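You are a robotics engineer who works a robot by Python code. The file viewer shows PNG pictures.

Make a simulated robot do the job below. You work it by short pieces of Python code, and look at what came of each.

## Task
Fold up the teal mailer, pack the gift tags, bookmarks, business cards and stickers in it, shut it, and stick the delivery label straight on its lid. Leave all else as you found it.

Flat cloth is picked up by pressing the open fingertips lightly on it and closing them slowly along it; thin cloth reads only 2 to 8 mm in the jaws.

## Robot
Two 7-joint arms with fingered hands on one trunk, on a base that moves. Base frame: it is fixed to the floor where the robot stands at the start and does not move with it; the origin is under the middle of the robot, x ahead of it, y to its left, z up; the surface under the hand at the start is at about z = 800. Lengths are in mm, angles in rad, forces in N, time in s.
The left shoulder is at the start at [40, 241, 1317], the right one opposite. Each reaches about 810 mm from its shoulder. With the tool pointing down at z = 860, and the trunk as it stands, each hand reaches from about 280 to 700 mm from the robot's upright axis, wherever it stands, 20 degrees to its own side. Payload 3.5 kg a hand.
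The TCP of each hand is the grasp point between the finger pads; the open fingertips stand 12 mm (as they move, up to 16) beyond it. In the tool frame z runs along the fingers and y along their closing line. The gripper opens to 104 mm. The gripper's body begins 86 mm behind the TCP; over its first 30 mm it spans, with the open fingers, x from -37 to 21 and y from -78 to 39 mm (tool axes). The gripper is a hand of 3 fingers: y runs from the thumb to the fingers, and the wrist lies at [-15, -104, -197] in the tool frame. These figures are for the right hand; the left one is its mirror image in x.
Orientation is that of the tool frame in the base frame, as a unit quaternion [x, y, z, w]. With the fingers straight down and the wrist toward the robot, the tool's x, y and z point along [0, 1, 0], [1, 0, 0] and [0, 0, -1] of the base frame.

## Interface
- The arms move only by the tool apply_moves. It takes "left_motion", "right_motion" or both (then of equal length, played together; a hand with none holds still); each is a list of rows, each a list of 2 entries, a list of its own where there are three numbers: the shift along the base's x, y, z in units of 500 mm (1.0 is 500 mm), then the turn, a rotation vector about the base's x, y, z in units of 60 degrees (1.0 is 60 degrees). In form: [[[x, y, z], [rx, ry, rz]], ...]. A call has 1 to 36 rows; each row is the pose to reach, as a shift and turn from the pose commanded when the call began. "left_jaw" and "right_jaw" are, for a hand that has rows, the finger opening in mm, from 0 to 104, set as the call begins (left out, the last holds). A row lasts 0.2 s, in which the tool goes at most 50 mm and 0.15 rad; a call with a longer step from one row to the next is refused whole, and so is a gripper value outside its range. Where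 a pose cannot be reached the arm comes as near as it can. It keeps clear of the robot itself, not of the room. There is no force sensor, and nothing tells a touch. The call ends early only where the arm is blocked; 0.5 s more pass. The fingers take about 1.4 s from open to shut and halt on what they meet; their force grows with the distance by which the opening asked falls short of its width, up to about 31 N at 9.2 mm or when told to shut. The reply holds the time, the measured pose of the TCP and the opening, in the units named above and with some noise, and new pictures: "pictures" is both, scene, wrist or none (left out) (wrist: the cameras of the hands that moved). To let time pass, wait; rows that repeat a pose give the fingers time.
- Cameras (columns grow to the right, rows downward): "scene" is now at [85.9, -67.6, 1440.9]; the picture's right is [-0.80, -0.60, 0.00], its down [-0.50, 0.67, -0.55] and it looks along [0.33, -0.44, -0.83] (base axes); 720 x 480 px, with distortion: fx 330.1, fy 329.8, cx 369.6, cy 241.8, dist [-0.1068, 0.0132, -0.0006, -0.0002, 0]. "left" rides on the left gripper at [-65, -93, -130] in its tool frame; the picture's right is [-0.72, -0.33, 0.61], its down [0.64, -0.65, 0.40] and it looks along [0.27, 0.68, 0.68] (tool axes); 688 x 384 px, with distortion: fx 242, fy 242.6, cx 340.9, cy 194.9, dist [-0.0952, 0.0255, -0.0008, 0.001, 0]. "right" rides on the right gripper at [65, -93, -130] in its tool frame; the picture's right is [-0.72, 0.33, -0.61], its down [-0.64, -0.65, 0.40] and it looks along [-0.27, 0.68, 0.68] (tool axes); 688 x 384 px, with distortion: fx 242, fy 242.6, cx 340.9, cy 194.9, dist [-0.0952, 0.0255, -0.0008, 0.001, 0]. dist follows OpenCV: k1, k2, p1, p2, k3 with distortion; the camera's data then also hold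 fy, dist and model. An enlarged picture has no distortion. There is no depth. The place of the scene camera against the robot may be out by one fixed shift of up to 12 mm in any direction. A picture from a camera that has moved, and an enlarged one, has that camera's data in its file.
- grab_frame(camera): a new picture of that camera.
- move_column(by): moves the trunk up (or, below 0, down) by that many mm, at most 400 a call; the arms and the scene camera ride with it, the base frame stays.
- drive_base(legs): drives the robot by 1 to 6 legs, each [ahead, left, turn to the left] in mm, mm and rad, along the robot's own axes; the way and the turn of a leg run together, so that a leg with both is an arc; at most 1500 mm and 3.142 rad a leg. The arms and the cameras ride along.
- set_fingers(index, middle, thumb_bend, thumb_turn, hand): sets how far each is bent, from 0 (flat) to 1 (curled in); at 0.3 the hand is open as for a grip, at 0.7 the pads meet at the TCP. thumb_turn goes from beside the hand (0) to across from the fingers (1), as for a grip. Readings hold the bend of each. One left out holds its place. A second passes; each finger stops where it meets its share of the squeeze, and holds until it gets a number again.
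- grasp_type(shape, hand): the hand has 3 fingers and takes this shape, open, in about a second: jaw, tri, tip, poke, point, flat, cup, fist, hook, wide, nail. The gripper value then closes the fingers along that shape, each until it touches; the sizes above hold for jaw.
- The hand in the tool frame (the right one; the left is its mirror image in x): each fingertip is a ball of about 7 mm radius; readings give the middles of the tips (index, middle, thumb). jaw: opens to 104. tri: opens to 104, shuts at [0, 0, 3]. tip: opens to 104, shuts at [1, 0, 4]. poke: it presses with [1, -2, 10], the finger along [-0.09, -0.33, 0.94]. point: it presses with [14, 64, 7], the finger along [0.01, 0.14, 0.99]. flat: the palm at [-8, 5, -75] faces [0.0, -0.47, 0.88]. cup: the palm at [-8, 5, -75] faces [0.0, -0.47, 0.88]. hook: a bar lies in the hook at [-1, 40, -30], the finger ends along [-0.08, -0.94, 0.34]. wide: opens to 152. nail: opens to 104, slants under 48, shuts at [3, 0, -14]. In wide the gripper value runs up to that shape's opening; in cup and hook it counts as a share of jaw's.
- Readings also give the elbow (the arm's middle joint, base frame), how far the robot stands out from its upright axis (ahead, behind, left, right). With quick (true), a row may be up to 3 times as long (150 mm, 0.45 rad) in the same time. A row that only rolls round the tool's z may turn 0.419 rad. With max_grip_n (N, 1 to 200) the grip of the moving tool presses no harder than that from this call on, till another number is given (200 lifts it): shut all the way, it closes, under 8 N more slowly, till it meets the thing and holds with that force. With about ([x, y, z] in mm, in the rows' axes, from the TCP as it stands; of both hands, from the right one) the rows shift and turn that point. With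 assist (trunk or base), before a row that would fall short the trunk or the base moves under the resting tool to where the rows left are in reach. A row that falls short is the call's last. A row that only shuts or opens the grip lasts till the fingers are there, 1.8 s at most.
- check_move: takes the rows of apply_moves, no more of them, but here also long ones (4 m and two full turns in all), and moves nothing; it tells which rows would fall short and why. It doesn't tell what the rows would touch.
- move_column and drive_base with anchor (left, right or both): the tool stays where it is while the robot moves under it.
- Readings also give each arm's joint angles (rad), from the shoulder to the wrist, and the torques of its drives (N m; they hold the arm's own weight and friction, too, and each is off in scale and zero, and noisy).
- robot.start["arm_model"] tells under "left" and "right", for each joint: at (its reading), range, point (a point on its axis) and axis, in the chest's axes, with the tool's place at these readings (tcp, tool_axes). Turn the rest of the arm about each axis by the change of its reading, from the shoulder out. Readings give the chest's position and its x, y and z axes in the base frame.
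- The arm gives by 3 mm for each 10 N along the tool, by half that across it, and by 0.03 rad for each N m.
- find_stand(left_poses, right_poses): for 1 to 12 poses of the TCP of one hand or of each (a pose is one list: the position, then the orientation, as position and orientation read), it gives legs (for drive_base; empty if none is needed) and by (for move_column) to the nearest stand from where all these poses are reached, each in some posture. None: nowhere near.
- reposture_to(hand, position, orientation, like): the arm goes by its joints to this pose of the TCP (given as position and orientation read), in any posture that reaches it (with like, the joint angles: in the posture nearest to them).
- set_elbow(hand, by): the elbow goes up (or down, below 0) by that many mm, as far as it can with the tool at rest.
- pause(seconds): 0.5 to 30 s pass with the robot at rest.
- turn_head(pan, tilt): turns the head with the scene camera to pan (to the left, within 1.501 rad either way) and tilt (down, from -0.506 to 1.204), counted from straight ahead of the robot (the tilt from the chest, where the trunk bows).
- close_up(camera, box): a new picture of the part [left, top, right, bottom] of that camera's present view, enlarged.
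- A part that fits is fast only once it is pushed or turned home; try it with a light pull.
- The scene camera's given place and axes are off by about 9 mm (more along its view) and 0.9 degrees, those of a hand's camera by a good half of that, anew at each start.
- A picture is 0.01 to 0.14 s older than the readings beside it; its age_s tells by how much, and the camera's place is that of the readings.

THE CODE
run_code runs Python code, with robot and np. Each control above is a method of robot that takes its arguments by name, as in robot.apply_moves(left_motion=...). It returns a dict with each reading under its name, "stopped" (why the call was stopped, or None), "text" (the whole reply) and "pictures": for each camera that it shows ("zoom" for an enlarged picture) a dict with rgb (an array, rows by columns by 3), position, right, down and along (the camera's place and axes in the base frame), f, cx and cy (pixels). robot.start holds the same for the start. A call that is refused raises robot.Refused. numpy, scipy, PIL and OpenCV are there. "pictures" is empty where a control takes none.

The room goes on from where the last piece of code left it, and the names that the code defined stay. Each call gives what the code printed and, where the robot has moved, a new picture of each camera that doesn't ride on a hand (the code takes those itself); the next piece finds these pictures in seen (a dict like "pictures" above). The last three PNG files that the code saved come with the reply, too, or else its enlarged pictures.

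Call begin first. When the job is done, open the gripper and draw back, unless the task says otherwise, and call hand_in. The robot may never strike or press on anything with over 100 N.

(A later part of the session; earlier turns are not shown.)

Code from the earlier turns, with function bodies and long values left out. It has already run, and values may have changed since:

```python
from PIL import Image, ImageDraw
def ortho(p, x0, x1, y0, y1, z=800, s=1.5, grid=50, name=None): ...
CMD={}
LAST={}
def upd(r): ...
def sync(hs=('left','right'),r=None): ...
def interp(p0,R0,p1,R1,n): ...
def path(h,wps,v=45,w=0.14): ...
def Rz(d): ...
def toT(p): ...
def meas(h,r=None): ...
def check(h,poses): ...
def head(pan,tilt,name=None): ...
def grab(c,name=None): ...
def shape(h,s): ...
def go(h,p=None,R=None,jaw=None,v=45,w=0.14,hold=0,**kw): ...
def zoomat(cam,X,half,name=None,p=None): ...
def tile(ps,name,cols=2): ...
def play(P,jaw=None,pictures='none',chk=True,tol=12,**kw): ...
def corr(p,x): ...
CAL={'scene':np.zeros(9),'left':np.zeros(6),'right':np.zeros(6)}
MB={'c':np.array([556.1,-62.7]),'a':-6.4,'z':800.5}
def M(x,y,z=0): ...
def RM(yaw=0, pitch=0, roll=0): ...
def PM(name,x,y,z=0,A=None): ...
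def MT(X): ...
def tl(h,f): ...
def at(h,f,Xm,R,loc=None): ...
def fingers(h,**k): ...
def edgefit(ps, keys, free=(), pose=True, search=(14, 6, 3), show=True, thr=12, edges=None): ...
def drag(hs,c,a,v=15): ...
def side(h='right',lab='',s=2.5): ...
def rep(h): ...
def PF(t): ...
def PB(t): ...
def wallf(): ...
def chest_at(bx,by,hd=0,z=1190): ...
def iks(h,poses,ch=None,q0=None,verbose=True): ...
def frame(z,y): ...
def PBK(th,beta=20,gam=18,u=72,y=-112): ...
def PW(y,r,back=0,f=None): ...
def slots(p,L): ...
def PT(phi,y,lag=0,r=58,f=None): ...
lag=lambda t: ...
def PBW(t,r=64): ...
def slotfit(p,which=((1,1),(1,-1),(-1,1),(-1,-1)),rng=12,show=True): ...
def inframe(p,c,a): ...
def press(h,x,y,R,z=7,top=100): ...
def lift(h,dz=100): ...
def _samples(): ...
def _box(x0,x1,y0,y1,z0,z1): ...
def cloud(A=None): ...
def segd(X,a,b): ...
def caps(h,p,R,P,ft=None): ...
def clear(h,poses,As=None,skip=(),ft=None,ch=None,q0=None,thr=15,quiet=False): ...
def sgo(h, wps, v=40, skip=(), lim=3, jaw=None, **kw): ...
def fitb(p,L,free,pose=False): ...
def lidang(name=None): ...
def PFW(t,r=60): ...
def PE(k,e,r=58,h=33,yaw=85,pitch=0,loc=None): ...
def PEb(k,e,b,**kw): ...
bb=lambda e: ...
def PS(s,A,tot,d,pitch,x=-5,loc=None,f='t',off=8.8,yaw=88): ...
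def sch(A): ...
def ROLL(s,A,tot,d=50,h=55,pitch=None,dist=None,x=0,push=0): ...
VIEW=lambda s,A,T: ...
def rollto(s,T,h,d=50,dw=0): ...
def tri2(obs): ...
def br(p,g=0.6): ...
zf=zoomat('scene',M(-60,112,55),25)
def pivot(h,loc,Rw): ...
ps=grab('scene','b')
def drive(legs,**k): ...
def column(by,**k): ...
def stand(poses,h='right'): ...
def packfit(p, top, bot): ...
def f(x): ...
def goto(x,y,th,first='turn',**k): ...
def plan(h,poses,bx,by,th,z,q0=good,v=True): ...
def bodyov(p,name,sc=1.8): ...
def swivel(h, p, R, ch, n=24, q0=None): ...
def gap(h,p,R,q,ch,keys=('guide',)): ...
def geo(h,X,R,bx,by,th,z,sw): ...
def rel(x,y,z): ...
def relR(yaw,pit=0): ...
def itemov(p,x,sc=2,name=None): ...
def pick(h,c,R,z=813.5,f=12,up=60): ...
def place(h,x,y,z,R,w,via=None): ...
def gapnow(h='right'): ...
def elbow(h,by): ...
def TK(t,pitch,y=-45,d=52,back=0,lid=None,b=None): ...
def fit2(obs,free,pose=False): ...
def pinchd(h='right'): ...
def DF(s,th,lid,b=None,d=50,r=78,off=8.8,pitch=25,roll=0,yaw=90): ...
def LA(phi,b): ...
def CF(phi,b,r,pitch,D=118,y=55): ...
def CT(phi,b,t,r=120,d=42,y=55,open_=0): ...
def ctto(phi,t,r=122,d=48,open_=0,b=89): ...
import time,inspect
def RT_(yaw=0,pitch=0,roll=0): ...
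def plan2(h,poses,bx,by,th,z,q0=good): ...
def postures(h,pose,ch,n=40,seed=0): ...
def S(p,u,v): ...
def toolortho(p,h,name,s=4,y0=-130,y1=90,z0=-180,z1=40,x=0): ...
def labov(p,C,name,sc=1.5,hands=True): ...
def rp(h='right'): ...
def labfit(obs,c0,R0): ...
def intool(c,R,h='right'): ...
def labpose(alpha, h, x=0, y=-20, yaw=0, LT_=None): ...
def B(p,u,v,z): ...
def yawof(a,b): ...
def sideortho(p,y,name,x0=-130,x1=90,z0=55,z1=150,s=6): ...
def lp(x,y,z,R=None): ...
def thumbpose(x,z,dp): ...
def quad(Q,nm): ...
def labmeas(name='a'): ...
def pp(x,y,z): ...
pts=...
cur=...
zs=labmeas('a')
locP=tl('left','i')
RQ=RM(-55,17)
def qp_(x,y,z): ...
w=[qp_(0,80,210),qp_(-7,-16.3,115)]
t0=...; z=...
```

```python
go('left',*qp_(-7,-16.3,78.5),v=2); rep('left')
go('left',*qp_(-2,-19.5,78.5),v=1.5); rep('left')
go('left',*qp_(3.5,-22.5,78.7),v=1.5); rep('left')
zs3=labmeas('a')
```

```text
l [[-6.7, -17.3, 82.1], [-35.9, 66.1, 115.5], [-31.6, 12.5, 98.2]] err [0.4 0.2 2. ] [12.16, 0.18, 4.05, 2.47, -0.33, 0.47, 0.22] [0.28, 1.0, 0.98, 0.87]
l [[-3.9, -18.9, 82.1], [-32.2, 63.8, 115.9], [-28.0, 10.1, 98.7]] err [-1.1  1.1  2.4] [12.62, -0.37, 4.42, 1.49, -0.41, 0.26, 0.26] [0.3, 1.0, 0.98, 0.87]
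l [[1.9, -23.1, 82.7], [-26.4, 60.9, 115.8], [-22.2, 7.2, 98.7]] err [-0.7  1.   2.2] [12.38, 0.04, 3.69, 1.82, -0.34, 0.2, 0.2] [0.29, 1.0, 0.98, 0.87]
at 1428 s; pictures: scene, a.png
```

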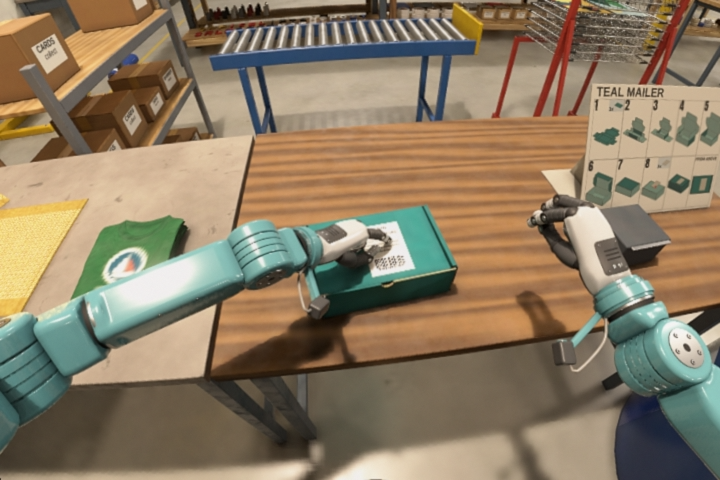

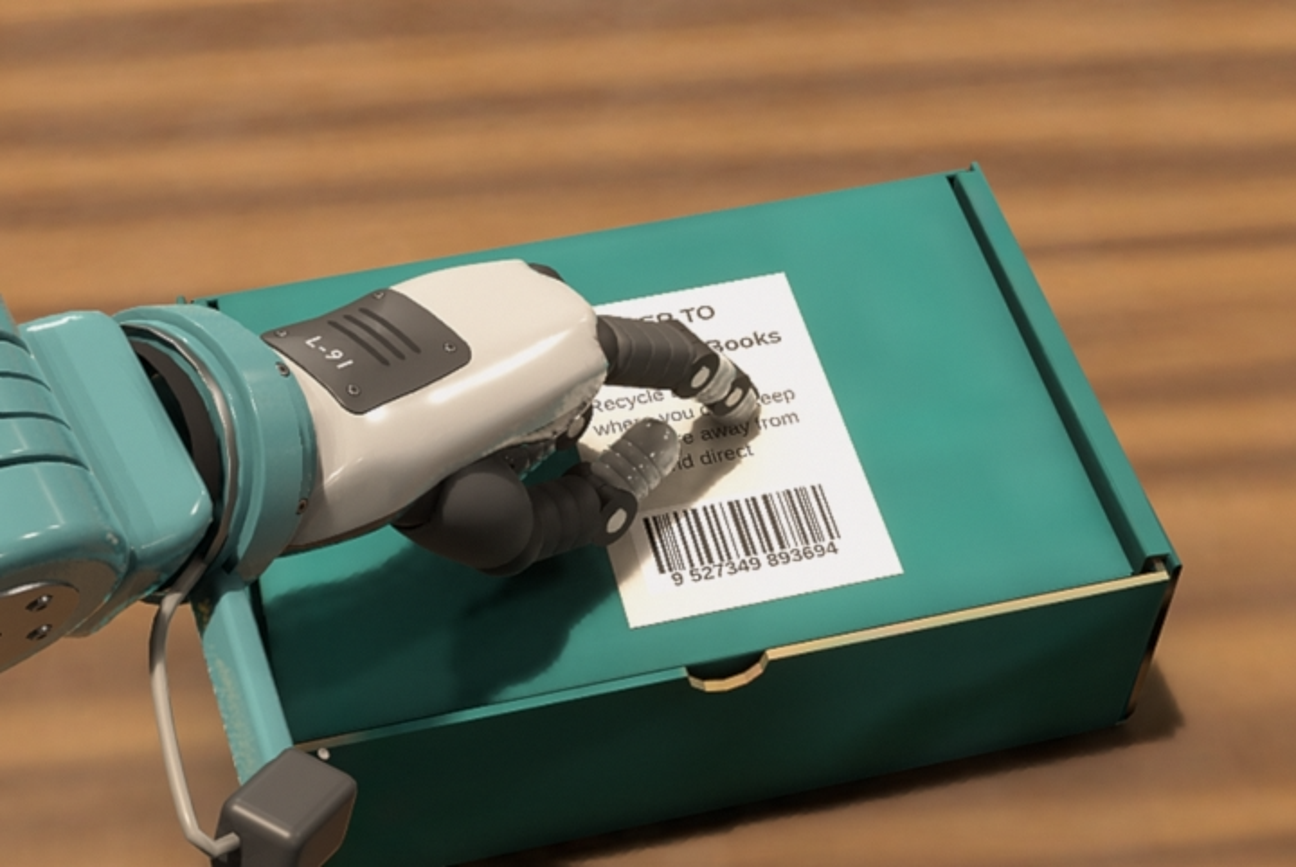

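```python
go('left',*qp_(3.5,-22.5,100),v=4); go('left',*qp_(0,-10,150),v=15)
sgo('left',[qp_(0,100,220)],v=30)
shape('left','jaw'); shape('right','jaw')
Rl=RM(-80,35); P1=(M(20,150,190),Rl)
print(check('left',[P1])); sgo('left',[P1],v=30)
pl=zoomat('left',M(0,60,50),190,'b')
sgo('left',[(rel(480,260,1050),relR(-30,30))],v=35)
zs=labmeas('a')
Image.fromarray(robot.start['pictures']['scene']['rgb']).save('c.png')
```

```text
every row is in reach
left fingertips at the last pose, as now bent (base frame): [[472.0, -174.0, 1025.0], [489.0, -176.0, 1024.0], [490.0, -77.0, 958.0]]
at 1442 s; pictures: scene, b.png, a.png, c.png
```

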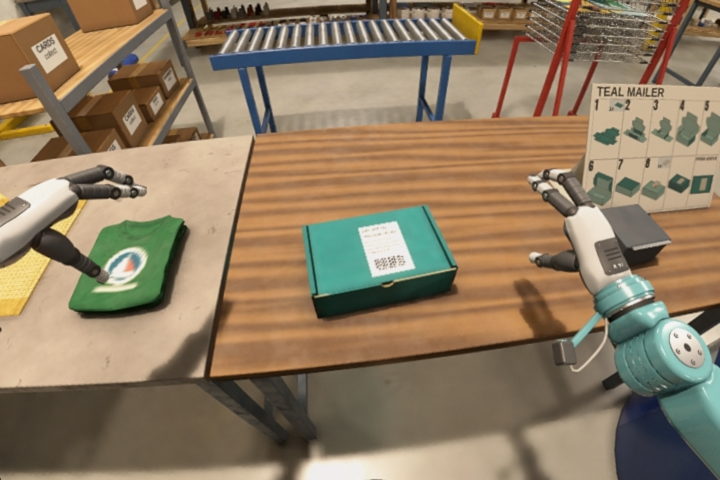

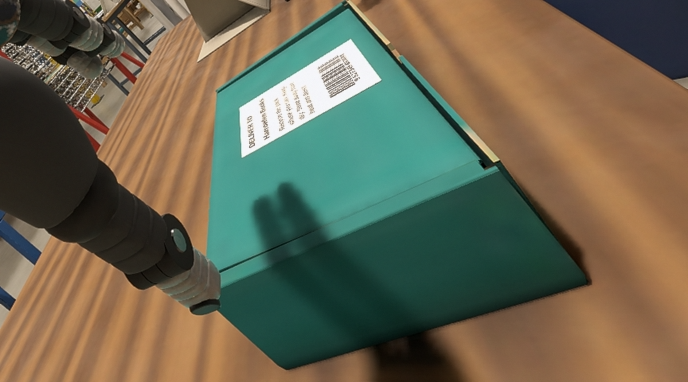

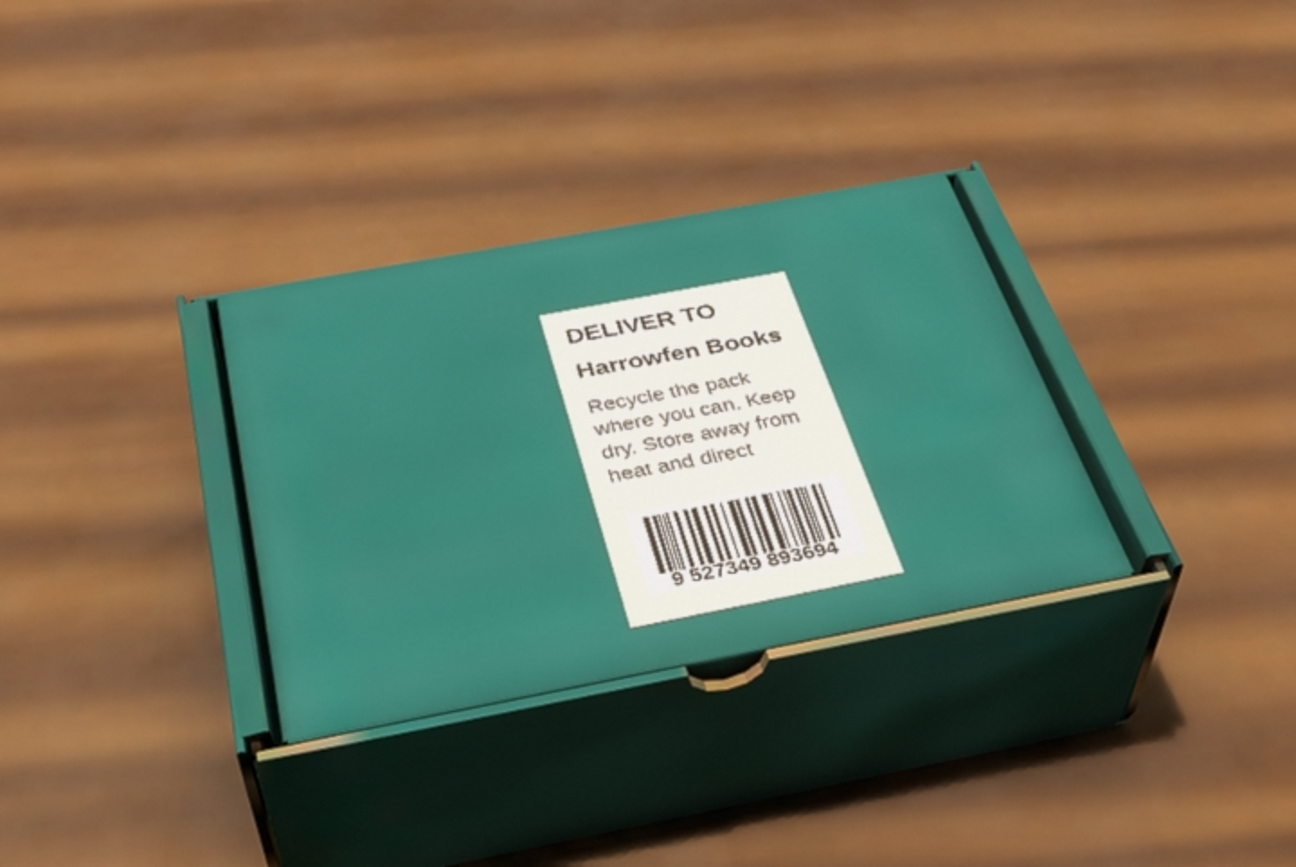

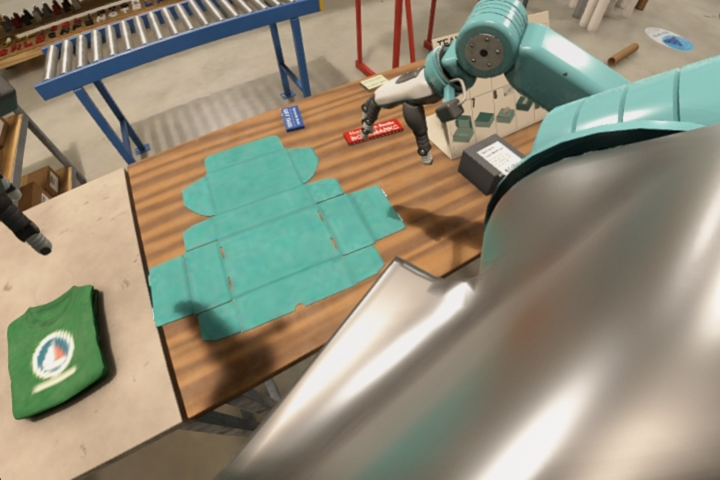

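```python
sgo('right',[(rel(430,-330,1060),relR(0,60))],v=30)
goto(-150,-10,1.5,first='move'); sync()
upd(robot.pause(seconds=8))
quad([B(zs,*q,z) for q,z in [((540,315),880.5),((785,271),880.5),((904,572),879),((631,628),879)]],'label')
quad([B(zs,*q,z) for q,z in [((217,298),880.5),((947,175),880.5),((1132,571),878),((284,741),878)]],'lid')
p=head(-0.15,0.75)
ps=corr(toT(robot.start['pictures']['scene']),CAL['scene'][:6]); pn=grab('scene')
A_=ortho(ps,280,1080,-1050,620,z=800,s=0.7,grid=100); B_=ortho(pn,280,1080,-1050,620,z=800,s=0.7,grid=100)
tile([A_,B_],'b',cols=1)
zf=zoomat('scene',M(0,0,60),85); labov(zf,None,'a',sc=1.5,hands=False)
print(LAST['left_grip_width'],LAST['right_grip_width'],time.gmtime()[3:5])
```

```text
Traceback (most recent call last):
  File "code272", line 1, in <module>
    sgo('right',[(rel(430,-330,1060),relR(0,60))],v=30)
    ~~~^^^^^^^^^^^^^^^^^^^^^^^^^^^^^^^^^^^^^^^^^^^^^^^^
Short: not moved: right hand would fall short: row 3 (row 3: joint 4 at its end (1 is at the shoulder); short by 3.0 mm and 0.0 rad; the last pose is in reach with the trunk moved by 50.0 mm; with assist the robot looks for a place from which the rows are in reach) |
at 1444 s; pictures: scene
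```

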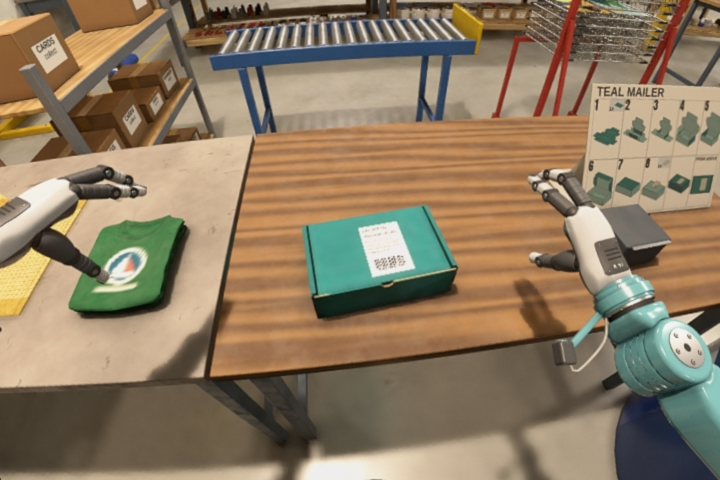

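```python
quad([B(zs,*q,z) for q,z in [((540,315),880.5),((785,271),880.5),((904,572),879),((631,628),879)]],'label')
quad([B(zs,*q,z) for q,z in [((217,298),880.5),((947,175),880.5),((1132,571),878),((284,741),878)]],'lid')
goto(-160,-12,1.5,first='move'); sync()
upd(robot.pause(seconds=8))
p=head(-0.15,0.75)
ps=corr(toT(robot.start['pictures']['scene']),CAL['scene'][:6]); pn=grab('scene')
A_=ortho(ps,280,1080,-1050,620,z=800,s=0.7,grid=100); B_=ortho(pn,280,1080,-1050,620,z=800,s=0.7,grid=100)
tile([A_,B_],'b',cols=1)
zf=zoomat('scene',M(0,0,60),85); labov(zf,None,'a',sc=1.5,hands=False)
print(LAST['left_grip_width'],LAST['right_grip_width'],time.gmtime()[3:5])
```

```text
label [[50.0, 21.8], [50.7, -54.1], [-64.2, -54.6], [-65.2, 20.9]] c [ -7.2 -16.5] yaws [6.03 6.18 5.91 5.71]
lid [[79.3, 115.0], [79.7, -115.5], [-77.3, -114.7], [-78.2, 114.4]] c [ 0.9 -0.2] yaws [5.55 5.68 5.67 5.15]
base (array([-159.3,  -12.4]), np.float64(1.5)) None [542.0, 240.0, 606.0, 503.0]
took 5.9
101.8 96.1 (4, 55)
at 1459 s; pictures: scene, b.png, a.png
```

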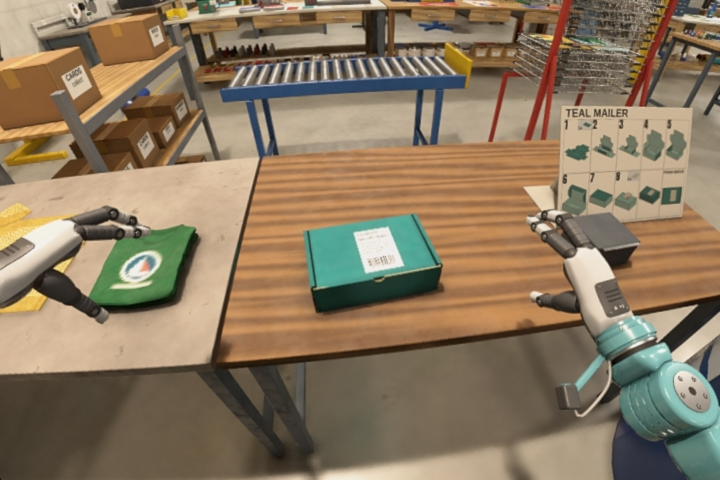

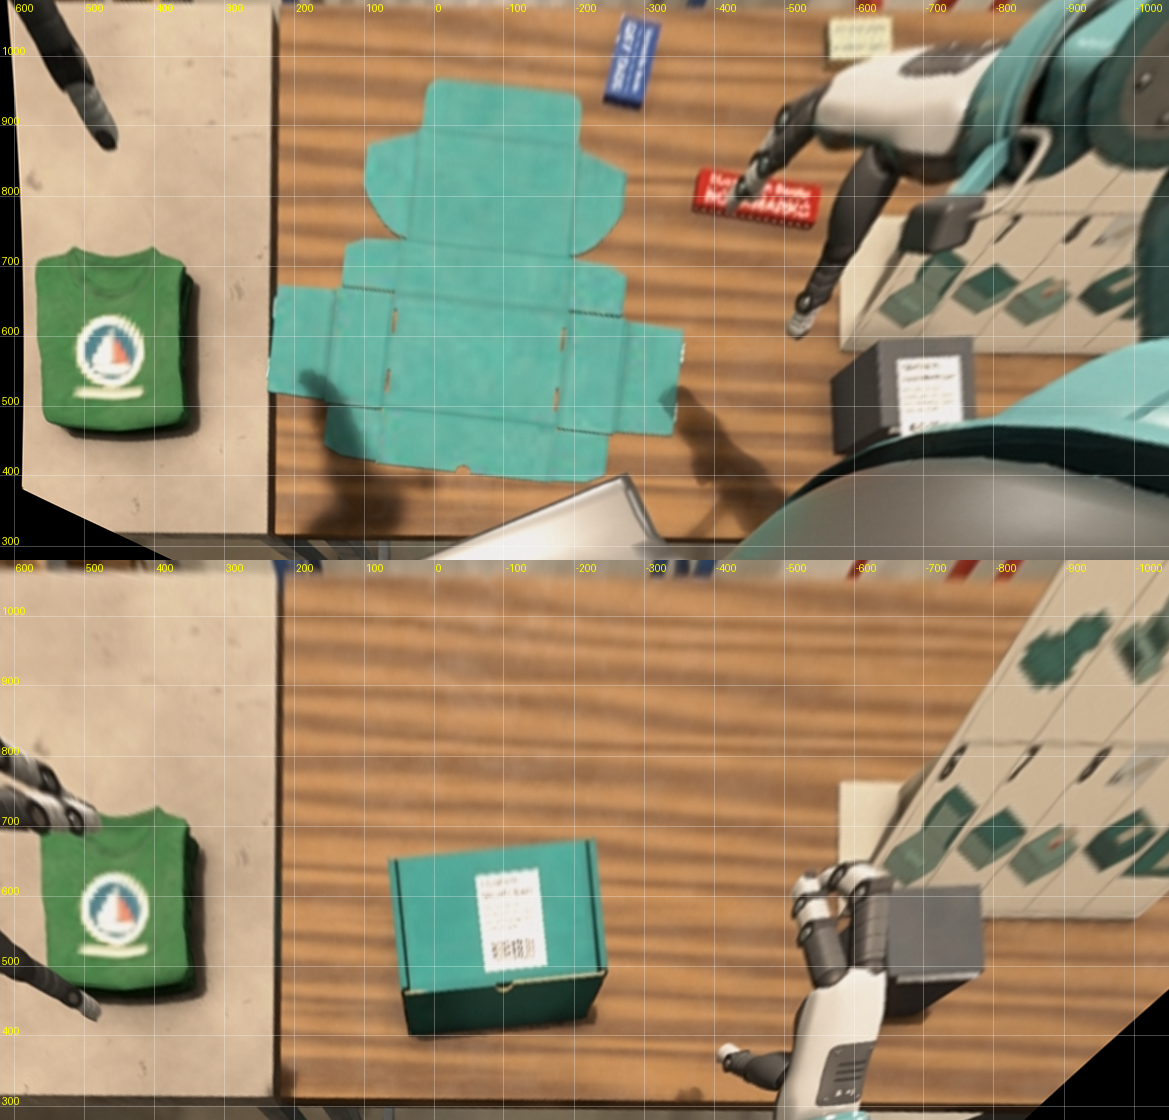

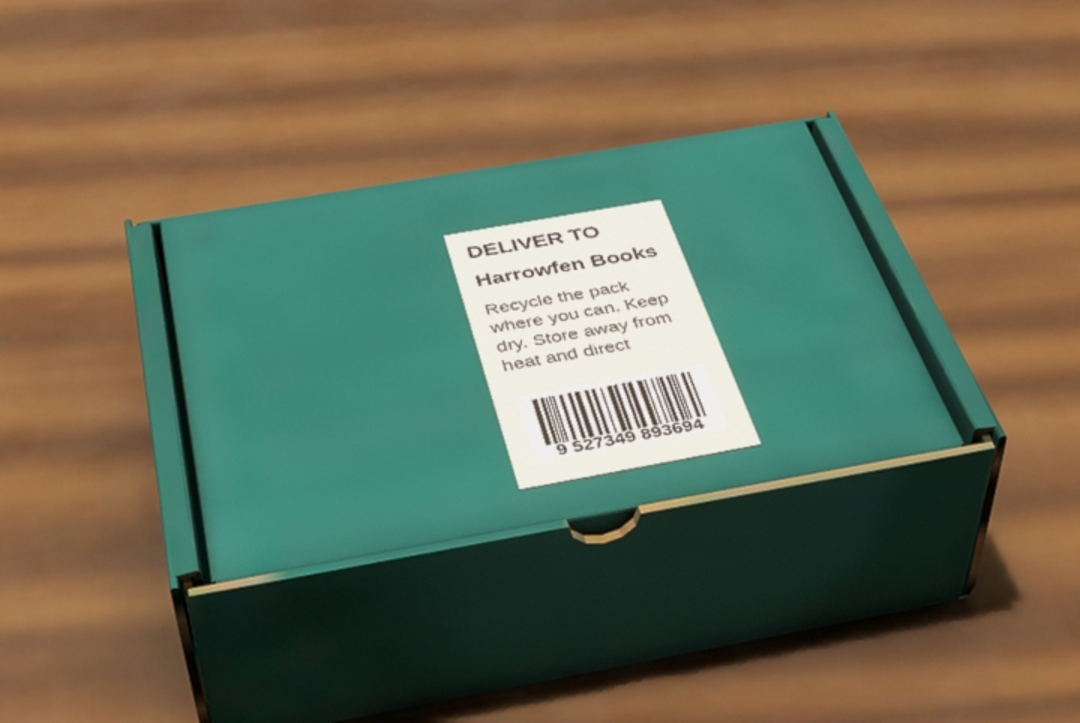

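Request:
hand_in()

```text
Handed in.
```

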